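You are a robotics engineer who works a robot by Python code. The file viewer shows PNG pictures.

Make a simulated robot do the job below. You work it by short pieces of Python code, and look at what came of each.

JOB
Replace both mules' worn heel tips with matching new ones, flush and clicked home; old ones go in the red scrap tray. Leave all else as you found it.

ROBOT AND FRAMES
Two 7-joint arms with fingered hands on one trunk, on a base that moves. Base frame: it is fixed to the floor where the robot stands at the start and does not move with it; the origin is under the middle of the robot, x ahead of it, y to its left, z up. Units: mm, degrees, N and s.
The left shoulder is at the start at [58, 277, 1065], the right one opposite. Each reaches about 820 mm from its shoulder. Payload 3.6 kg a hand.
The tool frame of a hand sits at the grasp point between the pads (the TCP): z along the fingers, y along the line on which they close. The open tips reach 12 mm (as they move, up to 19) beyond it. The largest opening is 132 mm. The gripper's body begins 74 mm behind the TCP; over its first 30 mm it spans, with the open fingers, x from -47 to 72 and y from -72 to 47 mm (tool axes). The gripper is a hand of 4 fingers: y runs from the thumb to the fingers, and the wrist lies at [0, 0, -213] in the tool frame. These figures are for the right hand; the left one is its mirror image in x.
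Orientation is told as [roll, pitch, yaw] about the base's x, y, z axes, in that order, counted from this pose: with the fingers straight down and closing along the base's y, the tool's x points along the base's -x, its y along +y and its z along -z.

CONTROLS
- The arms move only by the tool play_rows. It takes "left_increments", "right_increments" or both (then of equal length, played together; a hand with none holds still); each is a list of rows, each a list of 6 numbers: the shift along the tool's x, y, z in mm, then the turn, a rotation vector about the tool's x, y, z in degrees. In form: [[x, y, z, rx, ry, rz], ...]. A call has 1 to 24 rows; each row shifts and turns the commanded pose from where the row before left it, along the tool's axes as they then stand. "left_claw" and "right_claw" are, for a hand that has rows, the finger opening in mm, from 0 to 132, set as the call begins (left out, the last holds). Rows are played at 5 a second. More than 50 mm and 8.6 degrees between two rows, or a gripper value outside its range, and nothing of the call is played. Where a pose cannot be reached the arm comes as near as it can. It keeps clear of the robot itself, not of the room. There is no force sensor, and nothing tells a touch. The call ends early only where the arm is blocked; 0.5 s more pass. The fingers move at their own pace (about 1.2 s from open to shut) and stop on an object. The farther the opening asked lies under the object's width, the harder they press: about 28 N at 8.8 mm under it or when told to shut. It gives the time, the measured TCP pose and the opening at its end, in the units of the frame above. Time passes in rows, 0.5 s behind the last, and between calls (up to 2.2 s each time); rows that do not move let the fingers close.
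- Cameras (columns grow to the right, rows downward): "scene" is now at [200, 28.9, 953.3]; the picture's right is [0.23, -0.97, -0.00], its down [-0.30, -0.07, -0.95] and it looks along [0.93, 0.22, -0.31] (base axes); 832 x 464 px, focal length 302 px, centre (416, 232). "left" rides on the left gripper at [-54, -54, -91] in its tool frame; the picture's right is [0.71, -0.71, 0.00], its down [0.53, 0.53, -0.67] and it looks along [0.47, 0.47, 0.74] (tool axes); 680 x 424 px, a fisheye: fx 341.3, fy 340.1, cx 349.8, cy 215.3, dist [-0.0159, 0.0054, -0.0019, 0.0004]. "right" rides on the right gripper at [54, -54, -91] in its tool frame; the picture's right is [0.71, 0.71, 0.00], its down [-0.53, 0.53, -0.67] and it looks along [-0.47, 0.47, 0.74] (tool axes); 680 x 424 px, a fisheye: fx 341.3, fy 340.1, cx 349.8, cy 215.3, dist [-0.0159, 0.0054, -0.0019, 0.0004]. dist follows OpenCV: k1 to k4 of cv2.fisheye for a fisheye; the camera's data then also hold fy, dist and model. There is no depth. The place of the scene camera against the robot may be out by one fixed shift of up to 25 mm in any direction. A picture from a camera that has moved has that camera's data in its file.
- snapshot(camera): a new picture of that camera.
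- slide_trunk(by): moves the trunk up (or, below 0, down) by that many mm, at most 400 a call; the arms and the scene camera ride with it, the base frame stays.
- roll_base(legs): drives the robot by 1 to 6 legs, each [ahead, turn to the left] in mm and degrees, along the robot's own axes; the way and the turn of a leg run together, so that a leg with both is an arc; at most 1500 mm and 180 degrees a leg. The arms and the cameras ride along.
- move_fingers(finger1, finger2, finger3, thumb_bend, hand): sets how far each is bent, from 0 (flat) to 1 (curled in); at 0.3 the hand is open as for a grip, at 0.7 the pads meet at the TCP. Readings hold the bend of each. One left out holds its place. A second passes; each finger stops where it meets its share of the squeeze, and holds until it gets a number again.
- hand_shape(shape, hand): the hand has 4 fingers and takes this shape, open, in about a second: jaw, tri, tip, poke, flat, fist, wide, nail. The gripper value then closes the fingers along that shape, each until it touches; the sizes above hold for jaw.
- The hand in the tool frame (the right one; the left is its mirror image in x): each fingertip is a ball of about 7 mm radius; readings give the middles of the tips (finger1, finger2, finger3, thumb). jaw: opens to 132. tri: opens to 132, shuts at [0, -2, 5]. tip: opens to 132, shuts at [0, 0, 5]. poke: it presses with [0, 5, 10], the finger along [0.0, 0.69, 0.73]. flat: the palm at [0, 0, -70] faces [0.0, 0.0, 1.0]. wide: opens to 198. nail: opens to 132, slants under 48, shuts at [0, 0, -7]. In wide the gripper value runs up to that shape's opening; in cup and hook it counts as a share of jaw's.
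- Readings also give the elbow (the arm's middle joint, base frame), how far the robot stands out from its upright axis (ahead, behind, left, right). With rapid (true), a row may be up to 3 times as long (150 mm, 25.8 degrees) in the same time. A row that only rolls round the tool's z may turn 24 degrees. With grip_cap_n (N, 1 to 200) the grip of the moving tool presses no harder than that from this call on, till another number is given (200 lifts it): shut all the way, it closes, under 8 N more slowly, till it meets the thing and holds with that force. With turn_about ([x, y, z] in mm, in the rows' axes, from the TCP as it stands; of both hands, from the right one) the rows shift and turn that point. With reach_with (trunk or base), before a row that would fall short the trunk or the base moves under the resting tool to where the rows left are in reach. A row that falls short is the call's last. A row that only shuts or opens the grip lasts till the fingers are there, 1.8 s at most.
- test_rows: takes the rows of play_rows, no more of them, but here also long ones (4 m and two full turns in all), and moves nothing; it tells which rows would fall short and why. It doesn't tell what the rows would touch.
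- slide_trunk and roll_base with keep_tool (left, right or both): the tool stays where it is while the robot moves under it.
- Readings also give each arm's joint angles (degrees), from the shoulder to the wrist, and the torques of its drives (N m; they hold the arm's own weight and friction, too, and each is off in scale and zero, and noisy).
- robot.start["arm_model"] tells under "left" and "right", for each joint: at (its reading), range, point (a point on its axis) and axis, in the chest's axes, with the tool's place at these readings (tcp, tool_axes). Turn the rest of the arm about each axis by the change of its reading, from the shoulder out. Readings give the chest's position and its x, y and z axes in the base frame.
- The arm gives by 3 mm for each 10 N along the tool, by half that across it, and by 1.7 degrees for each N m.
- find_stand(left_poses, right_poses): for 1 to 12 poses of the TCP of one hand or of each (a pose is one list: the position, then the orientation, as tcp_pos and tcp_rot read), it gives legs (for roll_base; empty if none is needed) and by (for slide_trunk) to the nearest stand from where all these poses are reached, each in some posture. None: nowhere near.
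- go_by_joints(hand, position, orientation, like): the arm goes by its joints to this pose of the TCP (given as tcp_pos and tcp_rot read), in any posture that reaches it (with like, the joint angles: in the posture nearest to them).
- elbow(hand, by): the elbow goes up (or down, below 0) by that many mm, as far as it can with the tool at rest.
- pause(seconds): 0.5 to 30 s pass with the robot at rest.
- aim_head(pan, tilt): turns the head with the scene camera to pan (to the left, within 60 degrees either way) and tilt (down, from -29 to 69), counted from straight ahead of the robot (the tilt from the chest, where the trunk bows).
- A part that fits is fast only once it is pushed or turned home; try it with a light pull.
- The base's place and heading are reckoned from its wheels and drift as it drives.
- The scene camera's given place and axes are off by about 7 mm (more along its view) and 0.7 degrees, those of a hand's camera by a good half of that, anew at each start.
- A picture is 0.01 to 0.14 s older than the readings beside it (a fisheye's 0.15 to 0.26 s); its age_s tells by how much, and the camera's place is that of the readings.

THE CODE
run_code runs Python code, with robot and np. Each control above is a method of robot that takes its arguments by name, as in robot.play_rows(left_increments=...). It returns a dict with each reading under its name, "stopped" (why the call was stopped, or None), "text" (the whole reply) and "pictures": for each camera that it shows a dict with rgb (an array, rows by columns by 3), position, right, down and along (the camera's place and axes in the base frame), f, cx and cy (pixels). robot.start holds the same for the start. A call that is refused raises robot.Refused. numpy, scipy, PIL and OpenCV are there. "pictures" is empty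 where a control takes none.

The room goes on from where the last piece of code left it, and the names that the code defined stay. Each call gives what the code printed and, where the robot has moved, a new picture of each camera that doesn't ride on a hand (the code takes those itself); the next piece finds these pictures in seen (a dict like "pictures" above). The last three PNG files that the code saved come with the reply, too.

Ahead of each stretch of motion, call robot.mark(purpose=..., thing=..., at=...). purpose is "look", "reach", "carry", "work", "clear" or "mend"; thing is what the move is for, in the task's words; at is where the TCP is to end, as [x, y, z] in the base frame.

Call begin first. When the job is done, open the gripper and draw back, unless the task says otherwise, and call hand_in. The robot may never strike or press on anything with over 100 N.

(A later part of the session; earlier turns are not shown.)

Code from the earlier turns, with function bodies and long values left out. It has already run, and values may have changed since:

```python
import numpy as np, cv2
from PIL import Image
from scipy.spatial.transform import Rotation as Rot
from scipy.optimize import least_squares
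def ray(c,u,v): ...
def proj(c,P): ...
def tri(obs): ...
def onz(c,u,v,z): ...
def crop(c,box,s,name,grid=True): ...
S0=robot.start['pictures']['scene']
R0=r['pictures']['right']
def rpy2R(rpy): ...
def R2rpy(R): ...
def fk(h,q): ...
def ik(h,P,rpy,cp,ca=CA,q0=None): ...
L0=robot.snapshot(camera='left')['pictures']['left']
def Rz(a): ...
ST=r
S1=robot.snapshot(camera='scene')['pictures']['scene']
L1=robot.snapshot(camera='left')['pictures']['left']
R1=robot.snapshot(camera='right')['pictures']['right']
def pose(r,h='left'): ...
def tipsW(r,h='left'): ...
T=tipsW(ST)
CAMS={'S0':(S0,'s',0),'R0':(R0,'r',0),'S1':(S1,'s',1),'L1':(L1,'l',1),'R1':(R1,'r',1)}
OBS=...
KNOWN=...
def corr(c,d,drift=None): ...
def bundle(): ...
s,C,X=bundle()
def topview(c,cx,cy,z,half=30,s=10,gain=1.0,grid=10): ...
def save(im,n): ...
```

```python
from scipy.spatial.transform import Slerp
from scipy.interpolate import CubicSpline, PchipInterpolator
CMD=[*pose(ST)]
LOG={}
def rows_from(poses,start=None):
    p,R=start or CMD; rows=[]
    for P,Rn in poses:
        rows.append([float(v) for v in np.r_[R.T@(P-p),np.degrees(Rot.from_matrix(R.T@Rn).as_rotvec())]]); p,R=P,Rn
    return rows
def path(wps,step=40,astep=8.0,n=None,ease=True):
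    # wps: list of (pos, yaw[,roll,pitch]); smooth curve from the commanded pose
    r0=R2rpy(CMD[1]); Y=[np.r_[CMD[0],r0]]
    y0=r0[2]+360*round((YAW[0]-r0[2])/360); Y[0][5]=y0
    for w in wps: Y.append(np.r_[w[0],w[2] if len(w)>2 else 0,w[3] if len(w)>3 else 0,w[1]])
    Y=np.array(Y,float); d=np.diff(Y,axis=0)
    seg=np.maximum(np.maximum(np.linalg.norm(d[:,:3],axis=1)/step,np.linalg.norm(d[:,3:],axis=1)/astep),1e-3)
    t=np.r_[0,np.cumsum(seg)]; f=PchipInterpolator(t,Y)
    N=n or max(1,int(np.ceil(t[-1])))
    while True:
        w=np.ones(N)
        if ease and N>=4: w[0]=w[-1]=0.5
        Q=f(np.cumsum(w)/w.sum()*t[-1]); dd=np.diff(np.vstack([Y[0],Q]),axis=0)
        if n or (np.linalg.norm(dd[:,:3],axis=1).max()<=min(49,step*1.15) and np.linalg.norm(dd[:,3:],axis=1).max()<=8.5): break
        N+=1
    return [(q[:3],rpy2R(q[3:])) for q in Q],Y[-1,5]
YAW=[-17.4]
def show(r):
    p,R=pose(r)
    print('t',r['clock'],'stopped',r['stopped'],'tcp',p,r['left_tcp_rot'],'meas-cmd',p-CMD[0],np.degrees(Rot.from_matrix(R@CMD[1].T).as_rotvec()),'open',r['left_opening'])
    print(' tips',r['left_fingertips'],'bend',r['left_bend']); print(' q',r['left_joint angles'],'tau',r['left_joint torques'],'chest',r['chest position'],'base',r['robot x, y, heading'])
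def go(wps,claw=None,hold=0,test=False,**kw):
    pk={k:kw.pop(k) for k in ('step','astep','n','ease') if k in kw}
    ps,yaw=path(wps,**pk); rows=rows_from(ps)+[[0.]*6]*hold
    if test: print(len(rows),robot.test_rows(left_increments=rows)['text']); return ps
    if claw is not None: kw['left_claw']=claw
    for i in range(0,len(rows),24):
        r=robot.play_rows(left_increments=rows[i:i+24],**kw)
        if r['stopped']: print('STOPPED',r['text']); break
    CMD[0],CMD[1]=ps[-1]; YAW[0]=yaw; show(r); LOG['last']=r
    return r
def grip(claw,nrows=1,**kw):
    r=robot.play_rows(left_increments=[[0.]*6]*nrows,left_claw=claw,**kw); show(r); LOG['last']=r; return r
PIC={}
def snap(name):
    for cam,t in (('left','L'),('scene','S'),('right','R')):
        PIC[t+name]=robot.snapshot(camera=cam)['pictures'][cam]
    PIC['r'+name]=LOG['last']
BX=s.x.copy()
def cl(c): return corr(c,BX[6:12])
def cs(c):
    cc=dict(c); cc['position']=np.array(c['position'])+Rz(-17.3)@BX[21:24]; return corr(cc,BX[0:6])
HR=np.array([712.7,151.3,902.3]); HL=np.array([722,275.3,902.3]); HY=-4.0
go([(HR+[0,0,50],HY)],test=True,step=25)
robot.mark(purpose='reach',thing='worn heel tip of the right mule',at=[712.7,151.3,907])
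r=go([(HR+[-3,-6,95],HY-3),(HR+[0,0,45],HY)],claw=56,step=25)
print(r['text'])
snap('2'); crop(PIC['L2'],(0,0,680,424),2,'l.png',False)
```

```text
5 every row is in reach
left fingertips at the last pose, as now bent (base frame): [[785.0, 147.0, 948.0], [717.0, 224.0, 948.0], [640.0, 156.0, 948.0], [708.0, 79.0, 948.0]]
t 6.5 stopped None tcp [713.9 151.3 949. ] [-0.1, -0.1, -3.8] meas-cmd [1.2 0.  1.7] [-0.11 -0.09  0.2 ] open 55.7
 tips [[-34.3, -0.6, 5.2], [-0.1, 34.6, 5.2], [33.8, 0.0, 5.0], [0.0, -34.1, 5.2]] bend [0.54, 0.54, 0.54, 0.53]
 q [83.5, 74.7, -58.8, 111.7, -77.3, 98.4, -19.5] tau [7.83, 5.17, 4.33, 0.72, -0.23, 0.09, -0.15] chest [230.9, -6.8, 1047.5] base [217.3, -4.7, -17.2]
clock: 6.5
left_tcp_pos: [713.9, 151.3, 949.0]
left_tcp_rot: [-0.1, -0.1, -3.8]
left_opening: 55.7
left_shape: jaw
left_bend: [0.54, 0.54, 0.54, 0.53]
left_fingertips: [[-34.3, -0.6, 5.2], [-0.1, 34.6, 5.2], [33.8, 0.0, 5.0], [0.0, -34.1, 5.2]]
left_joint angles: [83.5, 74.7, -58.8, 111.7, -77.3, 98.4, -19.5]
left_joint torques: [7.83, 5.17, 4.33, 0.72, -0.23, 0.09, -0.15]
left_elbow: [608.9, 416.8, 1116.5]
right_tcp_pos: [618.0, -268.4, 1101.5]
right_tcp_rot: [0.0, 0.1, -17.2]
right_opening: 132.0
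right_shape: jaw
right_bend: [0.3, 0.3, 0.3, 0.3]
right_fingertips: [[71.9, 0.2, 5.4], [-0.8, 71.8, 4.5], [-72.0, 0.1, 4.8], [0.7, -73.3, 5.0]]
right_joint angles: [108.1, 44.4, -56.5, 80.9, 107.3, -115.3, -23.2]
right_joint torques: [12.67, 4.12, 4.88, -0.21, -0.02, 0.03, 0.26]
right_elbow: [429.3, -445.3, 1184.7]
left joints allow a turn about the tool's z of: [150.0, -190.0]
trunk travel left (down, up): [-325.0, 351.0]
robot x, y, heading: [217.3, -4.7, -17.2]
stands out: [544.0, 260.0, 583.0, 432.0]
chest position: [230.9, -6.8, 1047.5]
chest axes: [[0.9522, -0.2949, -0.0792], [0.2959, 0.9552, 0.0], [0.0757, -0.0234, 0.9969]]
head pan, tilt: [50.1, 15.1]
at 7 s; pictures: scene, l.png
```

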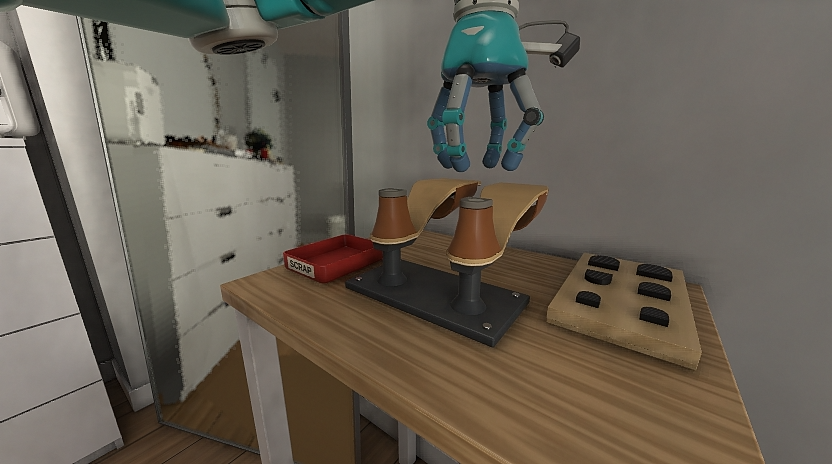

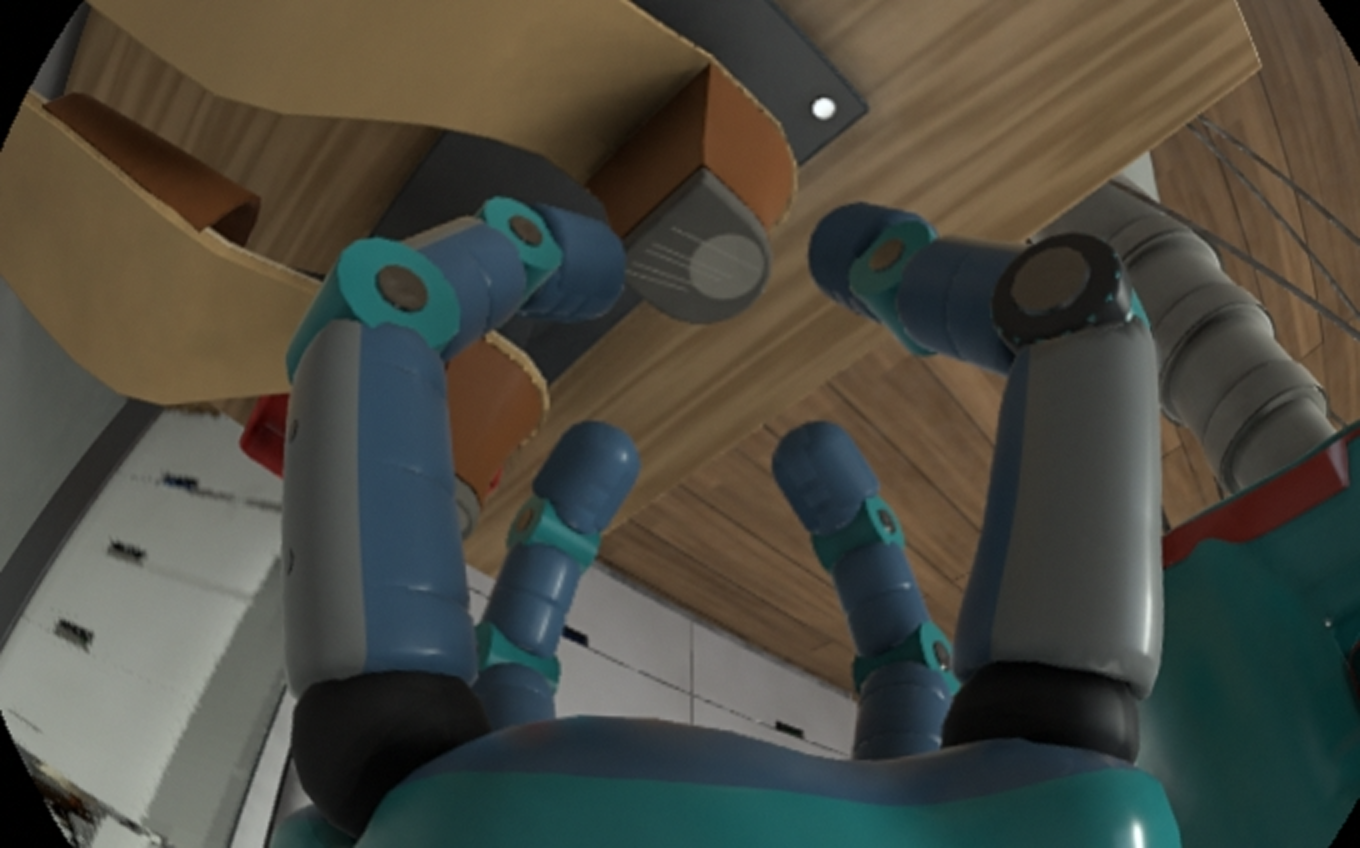

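```python
def marks(c,box,s,P,name=None,rad=None,gain=1.0):
    im=crop(c,box,s,None); im=np.clip(255*(im/255.)**(1/gain),0,255).astype(np.uint8)
    for Q in np.atleast_2d(P):
        u,v=proj(c,Q)[0]; U=(int((u-box[0]+.5)*s),int((v-box[1]+.5)*s))
        cv2.drawMarker(im,U,(255,0,255),cv2.MARKER_CROSS,8,1)
        if rad:
            d=Q-c['position']; d/=np.linalg.norm(d); a=np.cross(d,[0,0,1.]); a/=np.linalg.norm(a); b=np.cross(d,a)
            th=np.linspace(0,2*np.pi,40); uv=proj(c,Q+rad*(np.outer(np.cos(th),a)+np.outer(np.sin(th),b)))
            cv2.polylines(im,[((uv-box[:2]+.5)*s).astype(np.int32)],True,(255,0,255),1)
    if name: save(im,name)
    return im
T2=tipsW(PIC['r2'])
marks(cl(PIC['L2']),(230,20,480,290),4,T2,'a.png',7)
marks(cs(PIC['S2']),(420,110,560,230),9,np.vstack([T2,X['patchR'],X['cornR']]),'b.png',7)
save(np.hstack([topview(cl(PIC['L2']),713,152,902.3,gain=1.4),topview(C['L1'],713,152,902.3,gain=1.4)]),'c.png')
```

```text
at 7 s; pictures: a.png, b.png, c.png
```

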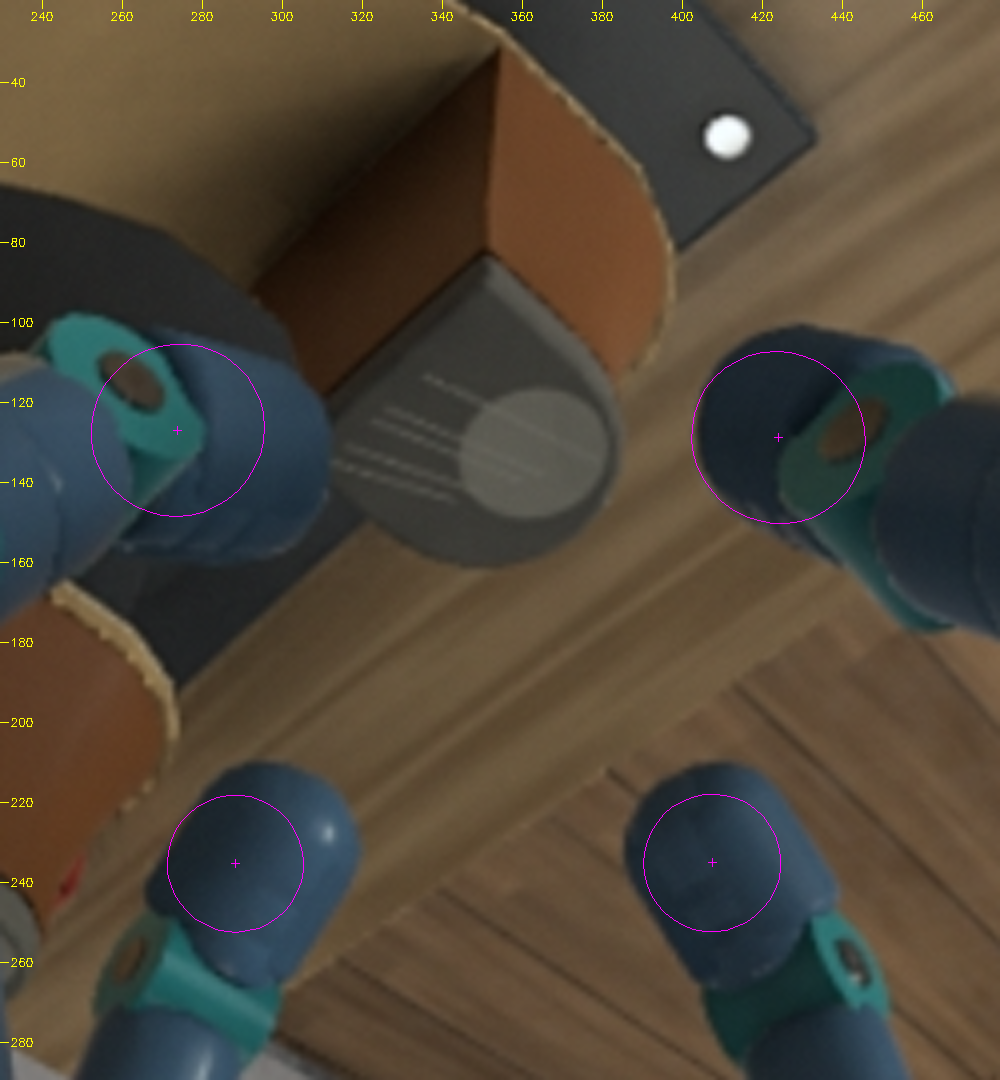

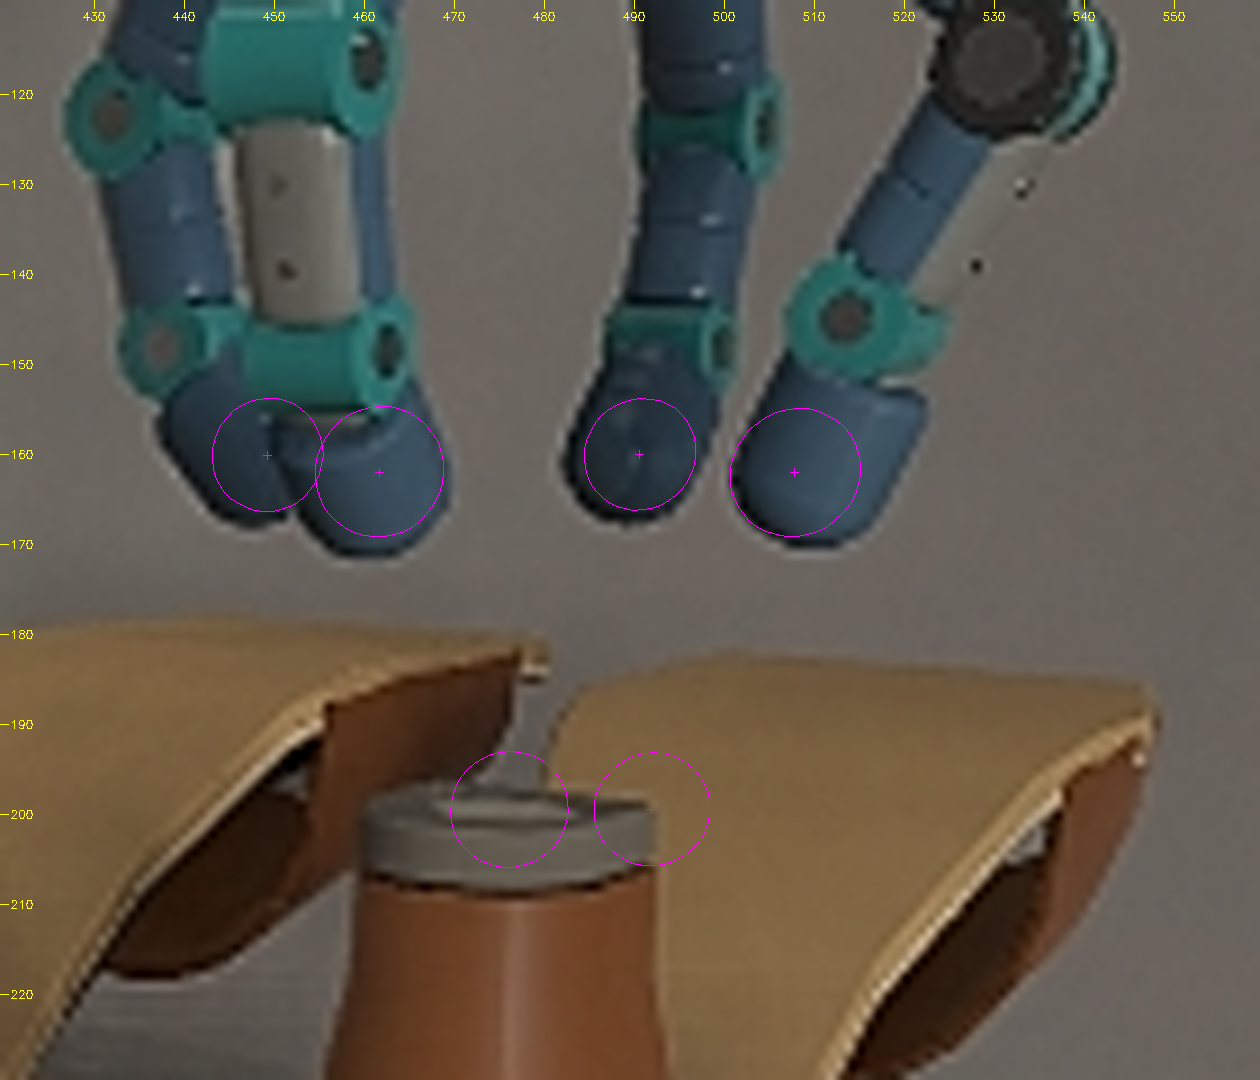

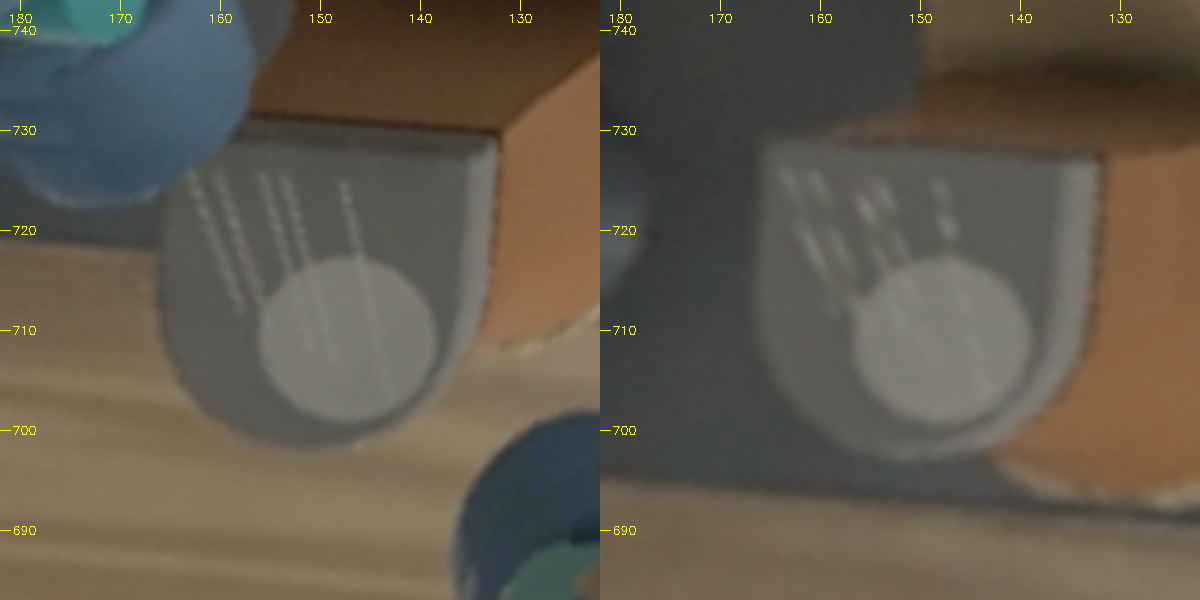

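```python
def camT(c,r):
    p,R=pose(r); M=np.array([c['right'],c['down'],c['along']]).T
    return R.T@(c['position']-p), R.T@M
np.set_printoptions(precision=4)
for c,rr in ((L0,robot.start),(L1,ST),(PIC['L2'],PIC['r2'])):
    a,b=camT(c,rr); print(c['position'],a,b.T.ravel())
q=robot.snapshot(camera='left'); print(q.keys()); print(q['pictures']['left']['position'])
print(PIC['r2']['pictures'].keys())
print(seen['scene']['position'],PIC['S2']['position'],S1['position'])
np.set_printoptions(precision=2)
```

```text
[ 476.8  195.6 1128.3] [-55.2935 -53.5036 -90.9   ] [ 0.706  -0.7082 -0.001   0.527   0.5261 -0.6674  0.4733  0.4707  0.7447]
[ 726.6   43.  1126.6] [-54.8903 -55.268  -89.3959] [ 0.7056 -0.7087 -0.001   0.5261  0.5247 -0.6693  0.4748  0.4717  0.743 ]
[ 763.7   92.7 1039.7] [-53.7324 -55.3288 -90.5099] [ 0.7062 -0.708   0.0002  0.5259  0.5244 -0.6695  0.4739  0.473   0.7427]
dict_keys(['stopped', 'text', 'taken', 'pictures'])
[ 763.7   92.7 1039.7]
dict_keys([])
[394.9  42.1 958.7] [394.9  42.1 958.7] [395.1  41.9 959.3]
at 7 s; pictures: none, as the robot has not moved
```

```python
r=robot.pause(seconds=0.5); show(r)
c=robot.snapshot(camera='left')['pictures']['left']; print(c['position'],camT(c,r)[0])
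print(np.abs(c['rgb'].astype(float)-PIC['L2']['rgb']).mean())
g1=cv2.cvtColor(c['rgb'],cv2.COLOR_RGB2GRAY).astype(np.float32); g2=cv2.cvtColor(PIC['L2']['rgb'],cv2.COLOR_RGB2GRAY).astype(np.float32)
print(cv2.phaseCorrelate(g1[30:170,320:400],g2[30:170,320:400]))
PIC['L2b']=c; PIC['r2b']=r
```

```text
t 7.0 stopped None tcp [714.  151.4 948.7] [-0.1, -0.1, -3.7] meas-cmd [1.3 0.1 1.4] [-0.11 -0.09  0.3 ] open 56.0
 tips [[-34.3, -0.6, 5.2], [-0.1, 34.6, 5.2], [33.8, 0.0, 5.0], [0.0, -34.5, 4.9]] bend [0.53, 0.53, 0.53, 0.53]
 q [83.5, 74.8, -58.8, 111.7, -77.3, 98.3, -19.5] tau [8.05, 4.44, 4.6, 0.33, -0.19, 0.15, -0.13] chest [230.9, -6.8, 1047.4] base [217.3, -4.7, -17.2]
[ 763.7   92.8 1039.3] [-53.54 -55.43 -90.41]
7.210051331853496
((0.18661869995069935, 0.19475688204110497), 1.0029983036220074)
at 7 s; pictures: scene
```

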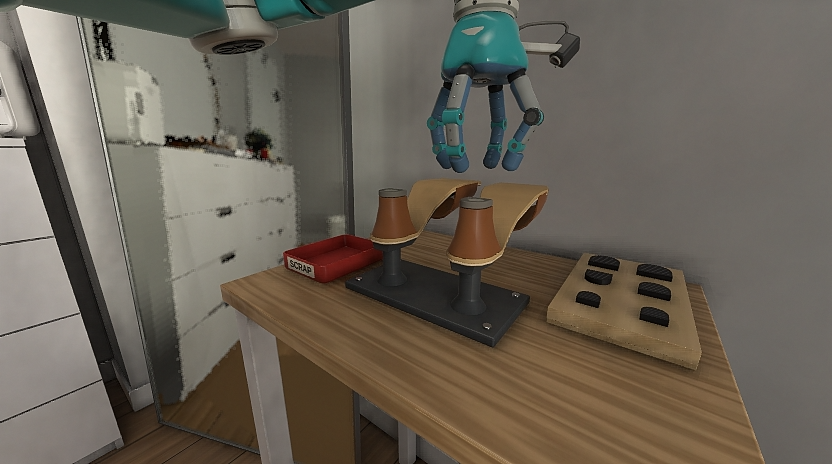

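```python
robot.mark(purpose='reach',thing='worn heel tip of the right mule',at=[713.2,151.7,903.6])
r=go([([712.5,151.8,902.2],HY)],step=15)
snap('3a')
r=grip(0)
snap('3')
crop(PIC['L3'],(230,100,470,310),5,'a.png'); crop(PIC['S3'],(420,140,550,250),9,'b.png')
print(tipsW(r))
```

```text
t 8.2 stopped None tcp [711.  153.7 904.1] [-0.1, -0.1, -3.7] meas-cmd [-1.5  1.9  1.9] [-0.11 -0.09  0.3 ] open 56.1
 tips [[-34.3, -0.6, 5.2], [-0.1, 34.6, 5.2], [33.8, 0.0, 5.0], [0.0, -34.5, 4.9]] bend [0.53, 0.53, 0.53, 0.53]
 q [78.4, 74.6, -60.6, 114.1, -81.8, 93.7, -19.1] tau [8.68, 5.01, 4.54, 0.65, -0.12, 0.15, -0.15] chest [230.9, -6.7, 1047.4] base [217.3, -4.7, -17.2]
t 9.7 stopped None tcp [710.9 154.  904.2] [-0.1, -0.1, -3.7] meas-cmd [-1.6  2.2  2. ] [-0.11 -0.09  0.3 ] open 29.0
 tips [[-22.0, -0.3, 5.1], [-0.5, 18.6, 4.5], [19.0, -0.2, 4.4], [0.1, -22.1, 4.6]] bend [0.61, 0.62, 0.63, 0.61]
 q [78.4, 74.6, -60.6, 114.1, -81.8, 93.7, -19.1] tau [8.48, 4.74, 4.51, 0.54, -0.23, 0.06, -0.12] chest [230.8, -6.7, 1047.4] base [217.3, -4.7, -17.2]
[[732.84 152.27 899.14]
 [712.61 172.52 899.67]
 [691.93 155.02 899.77]
 [709.38 131.94 899.64]]
at 10 s; pictures: scene, a.png, b.png
```

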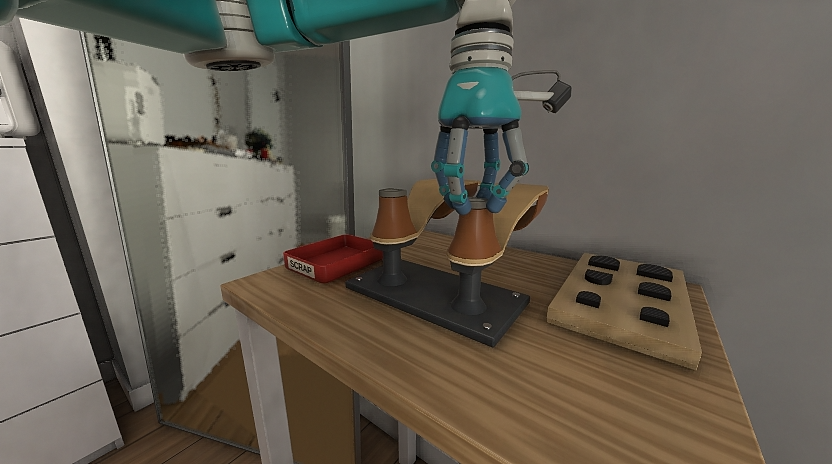

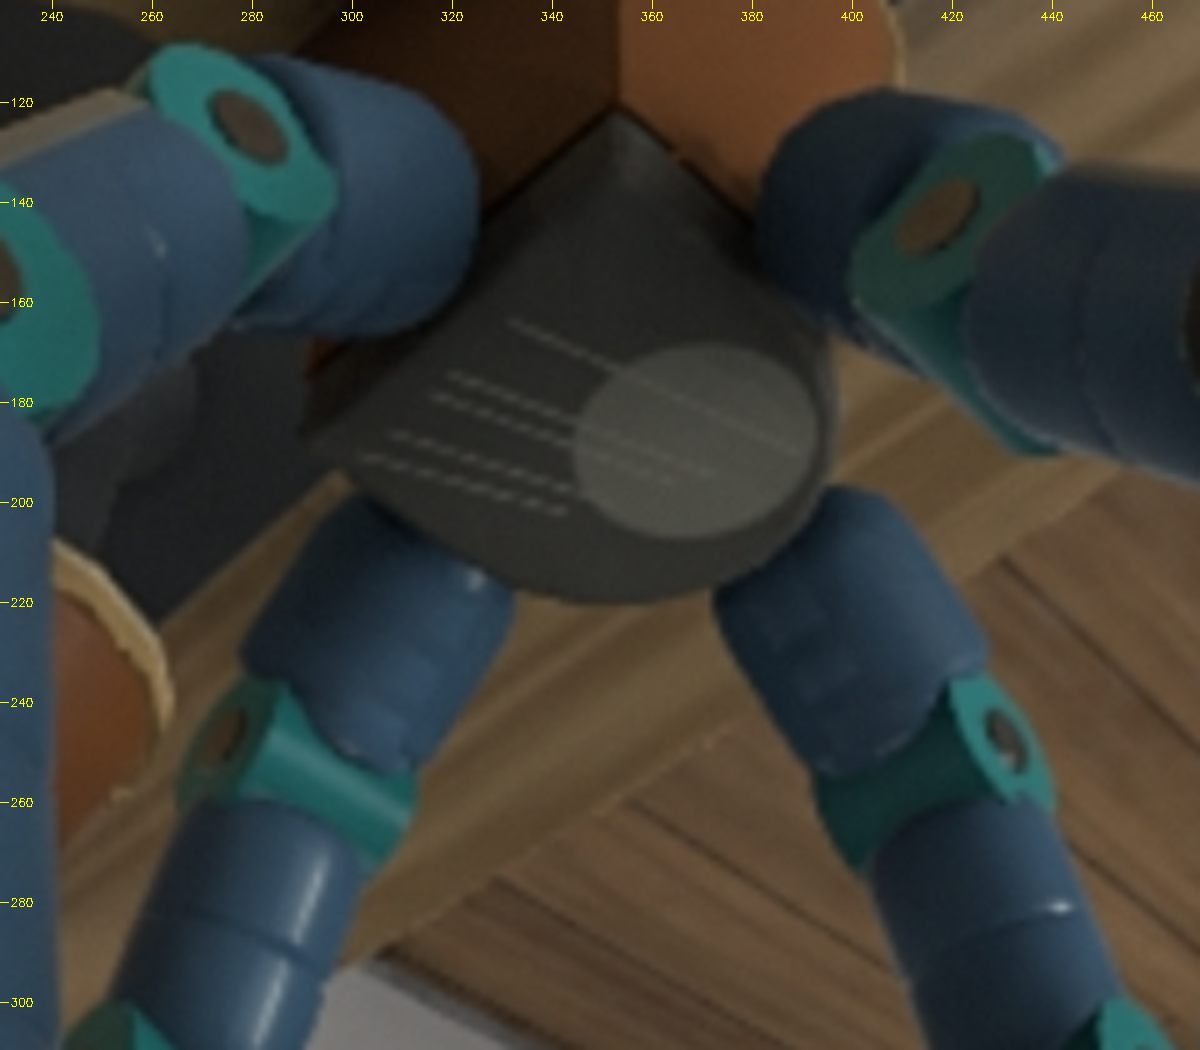

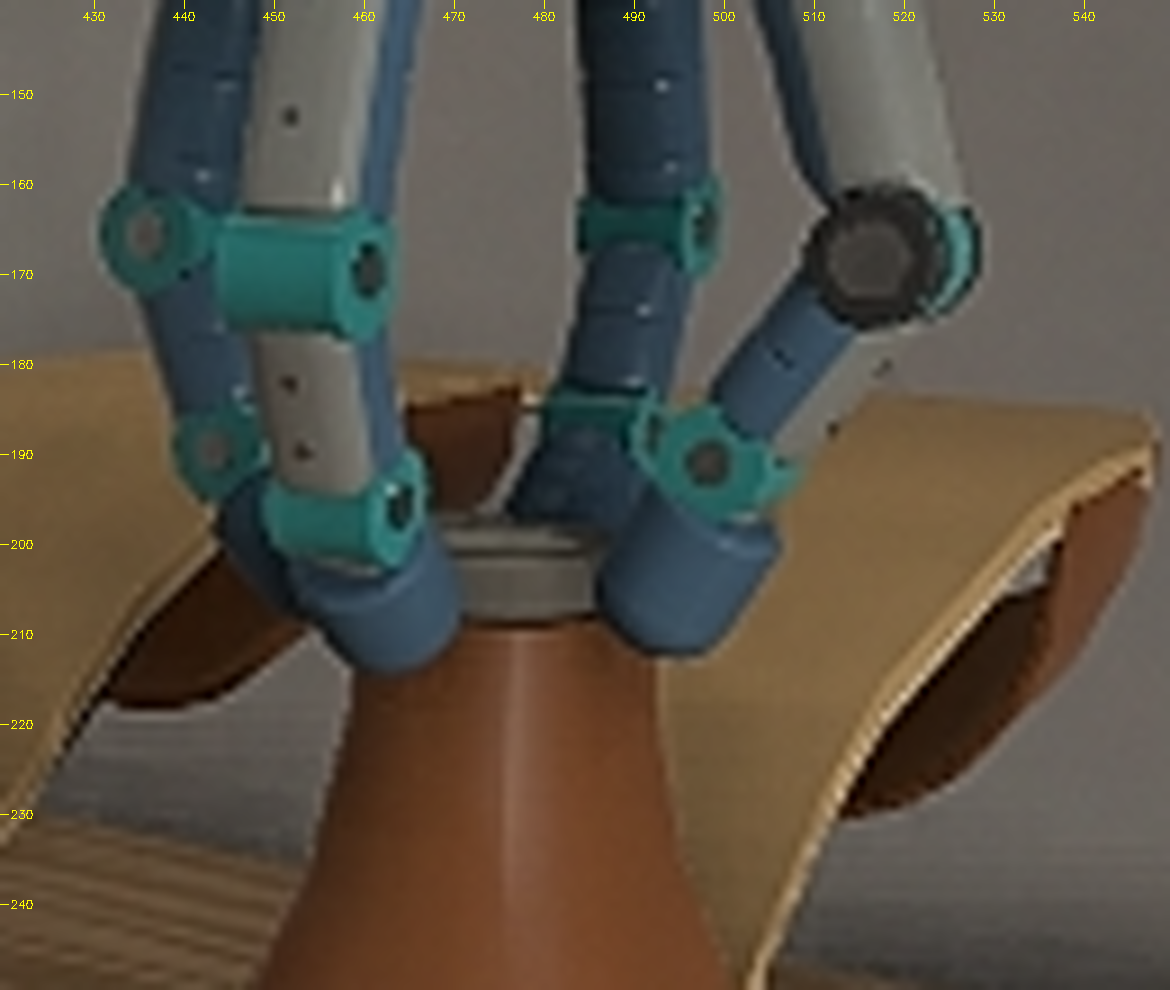

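```python
CT=np.array([-54.3,-54.3,-90.5])
def campose(c):
    M=np.array([c['right'],c['down'],c['along']]).T
    Mt=np.array([[.7071,-.7071,0],[.5255,.5255,-.6691],[.4731,.4731,.7431]]).T
    R=M@Mt.T; U,_,Vt=np.linalg.svd(R); R=U@Vt
    return c['position']-R@CT, R
for k in ('2b','3a','3'):
    p,R=campose(PIC['L'+k]); print(k,p,R2rpy(R),PIC['r'+k]['left_tcp_pos'])
robot.mark(purpose='work',thing='pull the worn heel tip out of the right mule',at=[712,153,950])
r=go([(CMD[0]+[0,0,14],HY)],n=5,ease=False)
snap('4'); p,R=campose(PIC['L4']); print(p,R2rpy(R))
crop(PIC['L4'],(230,100,470,310),5,'a.png'); crop(PIC['S4'],(420,140,550,250),9,'b.png')
```

```text
2b [713.15 150.42 948.68] [-0.05 -0.07 -3.72] [714.0, 151.4, 948.7]
3a [711.32 151.88 903.03] [-0.11  0.03 -3.76] [711.0, 153.7, 904.1]
3 [711.26 152.19 903.11] [-0.09  0.   -3.75] [710.9, 154.0, 904.2]
t 11.1 stopped None tcp [713.3 152.1 917.6] [-0.1, 0.0, -3.7] meas-cmd [0.8 0.3 1.4] [-0.1   0.01  0.3 ] open 28.7
 tips [[-20.9, -0.2, 5.4], [0.1, 17.8, 3.5], [16.9, -0.3, 3.7], [-1.1, -20.1, 4.8]] bend [0.62, 0.64, 0.65, 0.61]
 q [79.8, 74.4, -59.8, 113.3, -80.5, 95.2, -19.1] tau [8.93, 4.87, 5.11, 0.18, -0.26, 0.16, -0.13] chest [231.1, -6.8, 1047.4] base [217.3, -4.7, -17.2]
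[712.56 150.83 917.12] [ 0.05  0.08 -3.75]
at 11 s; pictures: scene, a.png, b.png
```

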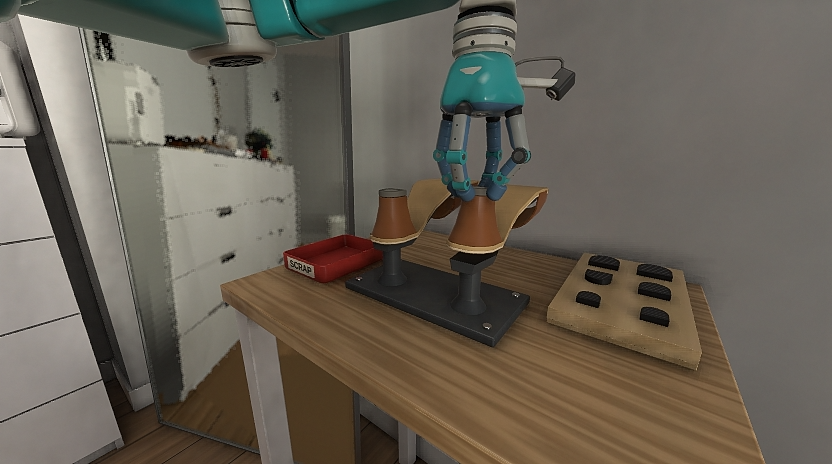

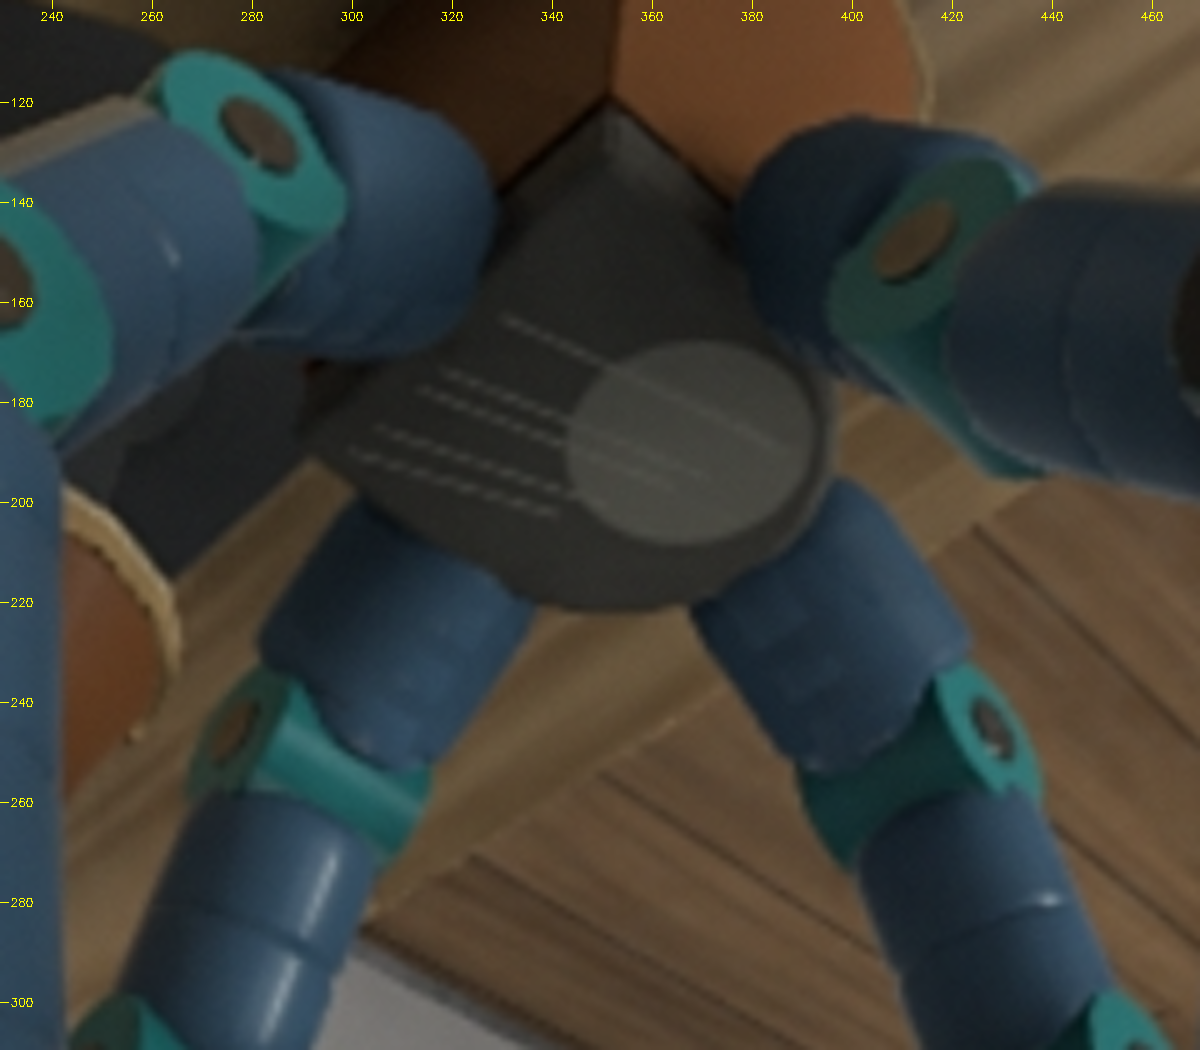

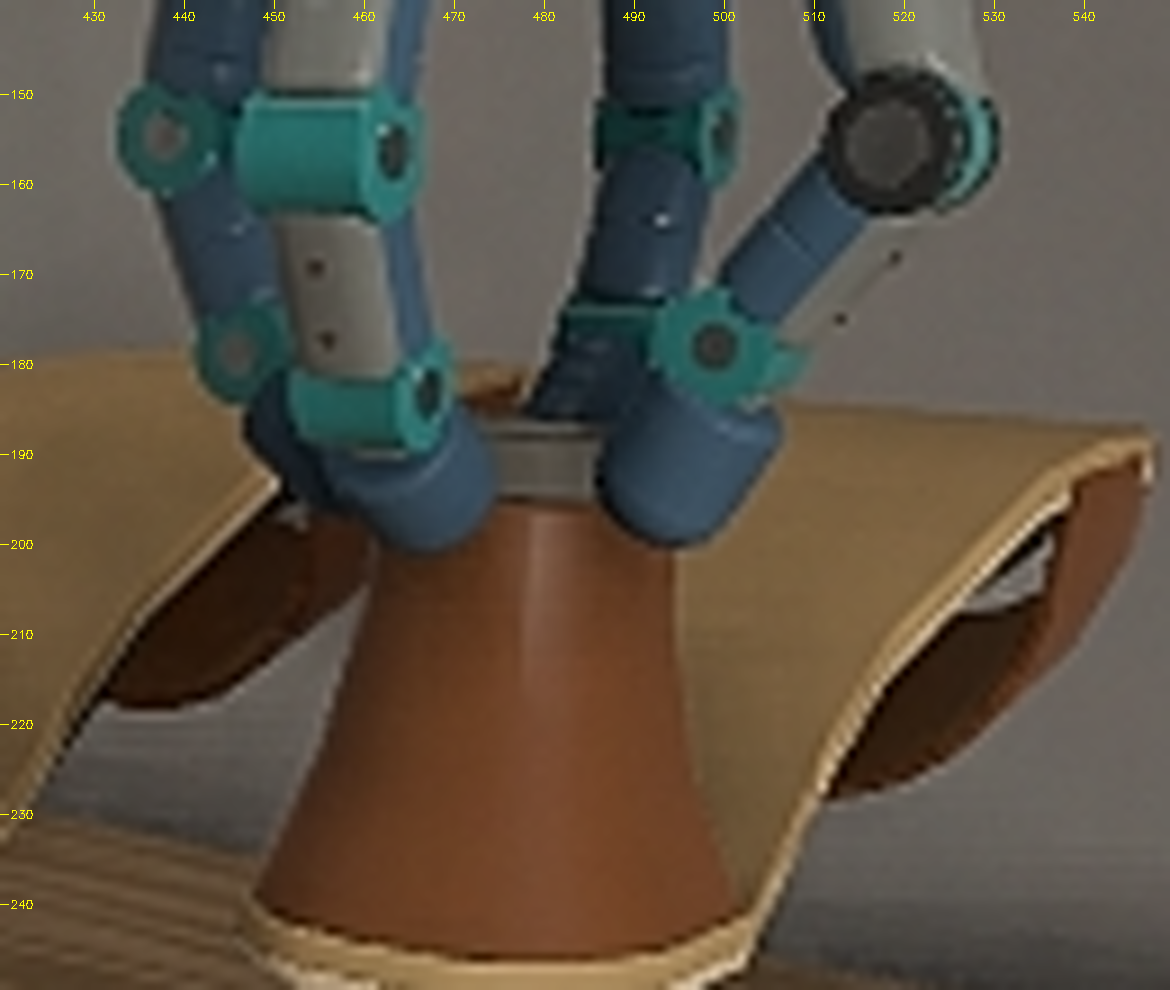

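```python
crop(PIC['S4'],(430,170,560,290),10,'a.png')
a=crop(PIC['S4'],(440,230,520,290),10,None); b=crop(PIC['S3'],(440,230,520,290),10,None)
save(np.clip(255*(np.hstack([a,b])/255.)**0.6,0,255).astype(np.uint8),'b.png')
crop(PIC['R4'],(440,180,660,350),6,'c.png')
```

```text
at 11 s; pictures: a.png, b.png, c.png
```

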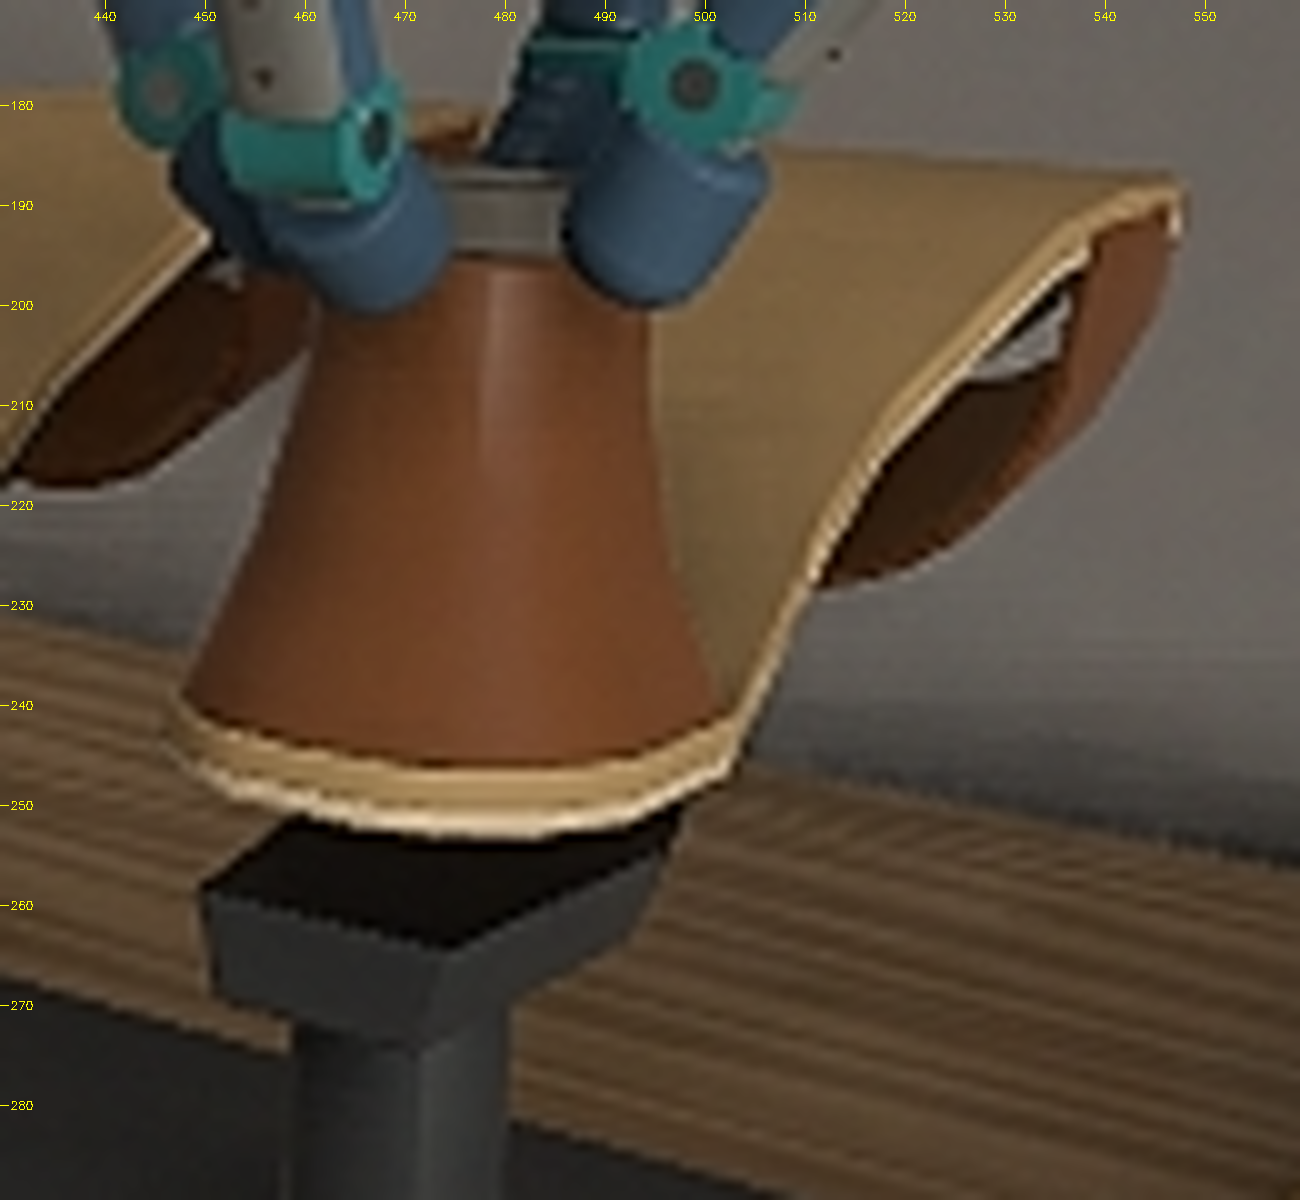

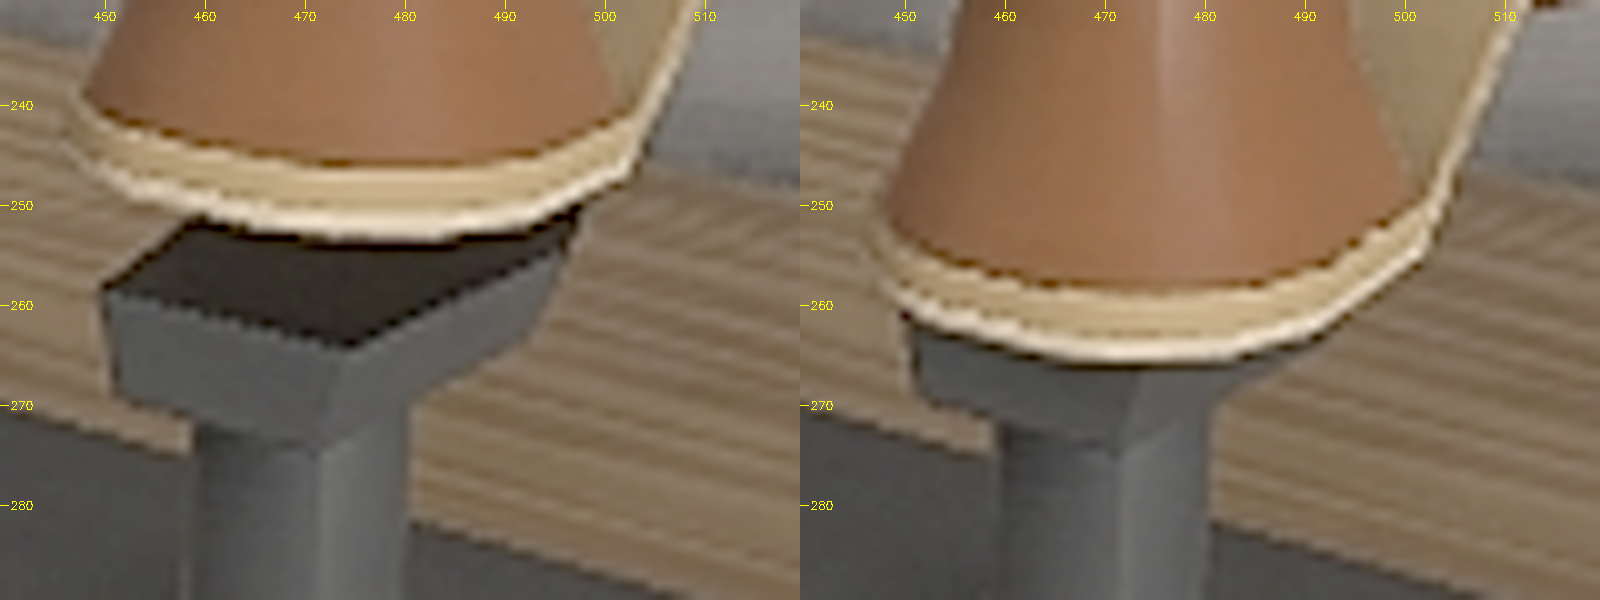

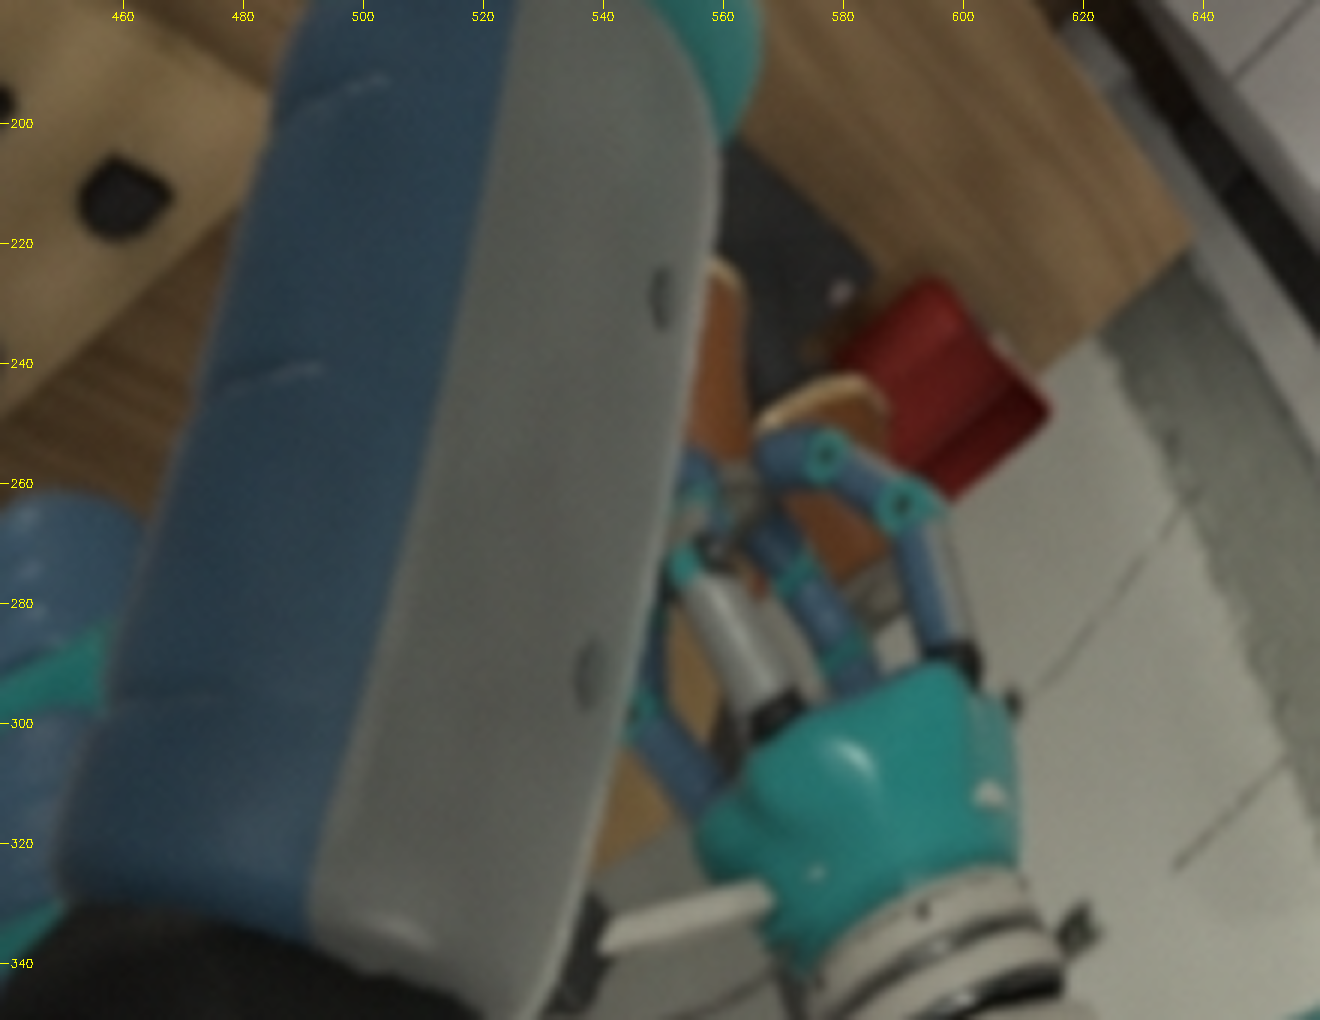

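```python
robot.mark(purpose='mend',thing='set the right mule back on its last',at=[712,152,903.5])
r=go([(CMD[0]+[0.7,-0.3,-14],HY)],n=5,ease=False)
snap('5'); p,R=campose(PIC['L5']); print(p,R2rpy(R))
crop(PIC['L5'],(230,100,470,310),5,'a.png')
save(np.hstack([crop(PIC['S5'],(430,170,560,290),6,None),crop(PIC['S3a'],(430,170,560,290),6,None)]),'b.png')
```

```text
t 12.6 stopped None tcp [712.3 152.7 904. ] [-0.1, -0.1, -3.8] meas-cmd [-0.9  1.2  1.8] [-0.11 -0.09  0.2 ] open 28.5
 tips [[-20.9, -0.2, 5.4], [0.1, 17.8, 3.5], [16.9, -0.3, 3.7], [-1.1, -20.1, 4.8]] bend [0.62, 0.64, 0.64, 0.61]
 q [78.3, 74.4, -60.4, 114.1, -82.0, 93.7, -19.0] tau [8.6, 5.59, 5.14, 0.12, -0.3, 0.22, -0.14] chest [231.0, -6.8, 1047.4] base [217.3, -4.7, -17.2]
[712.   152.17 903.4 ] [-0.   -0.11 -3.81]
at 13 s; pictures: scene, a.png, b.png
```

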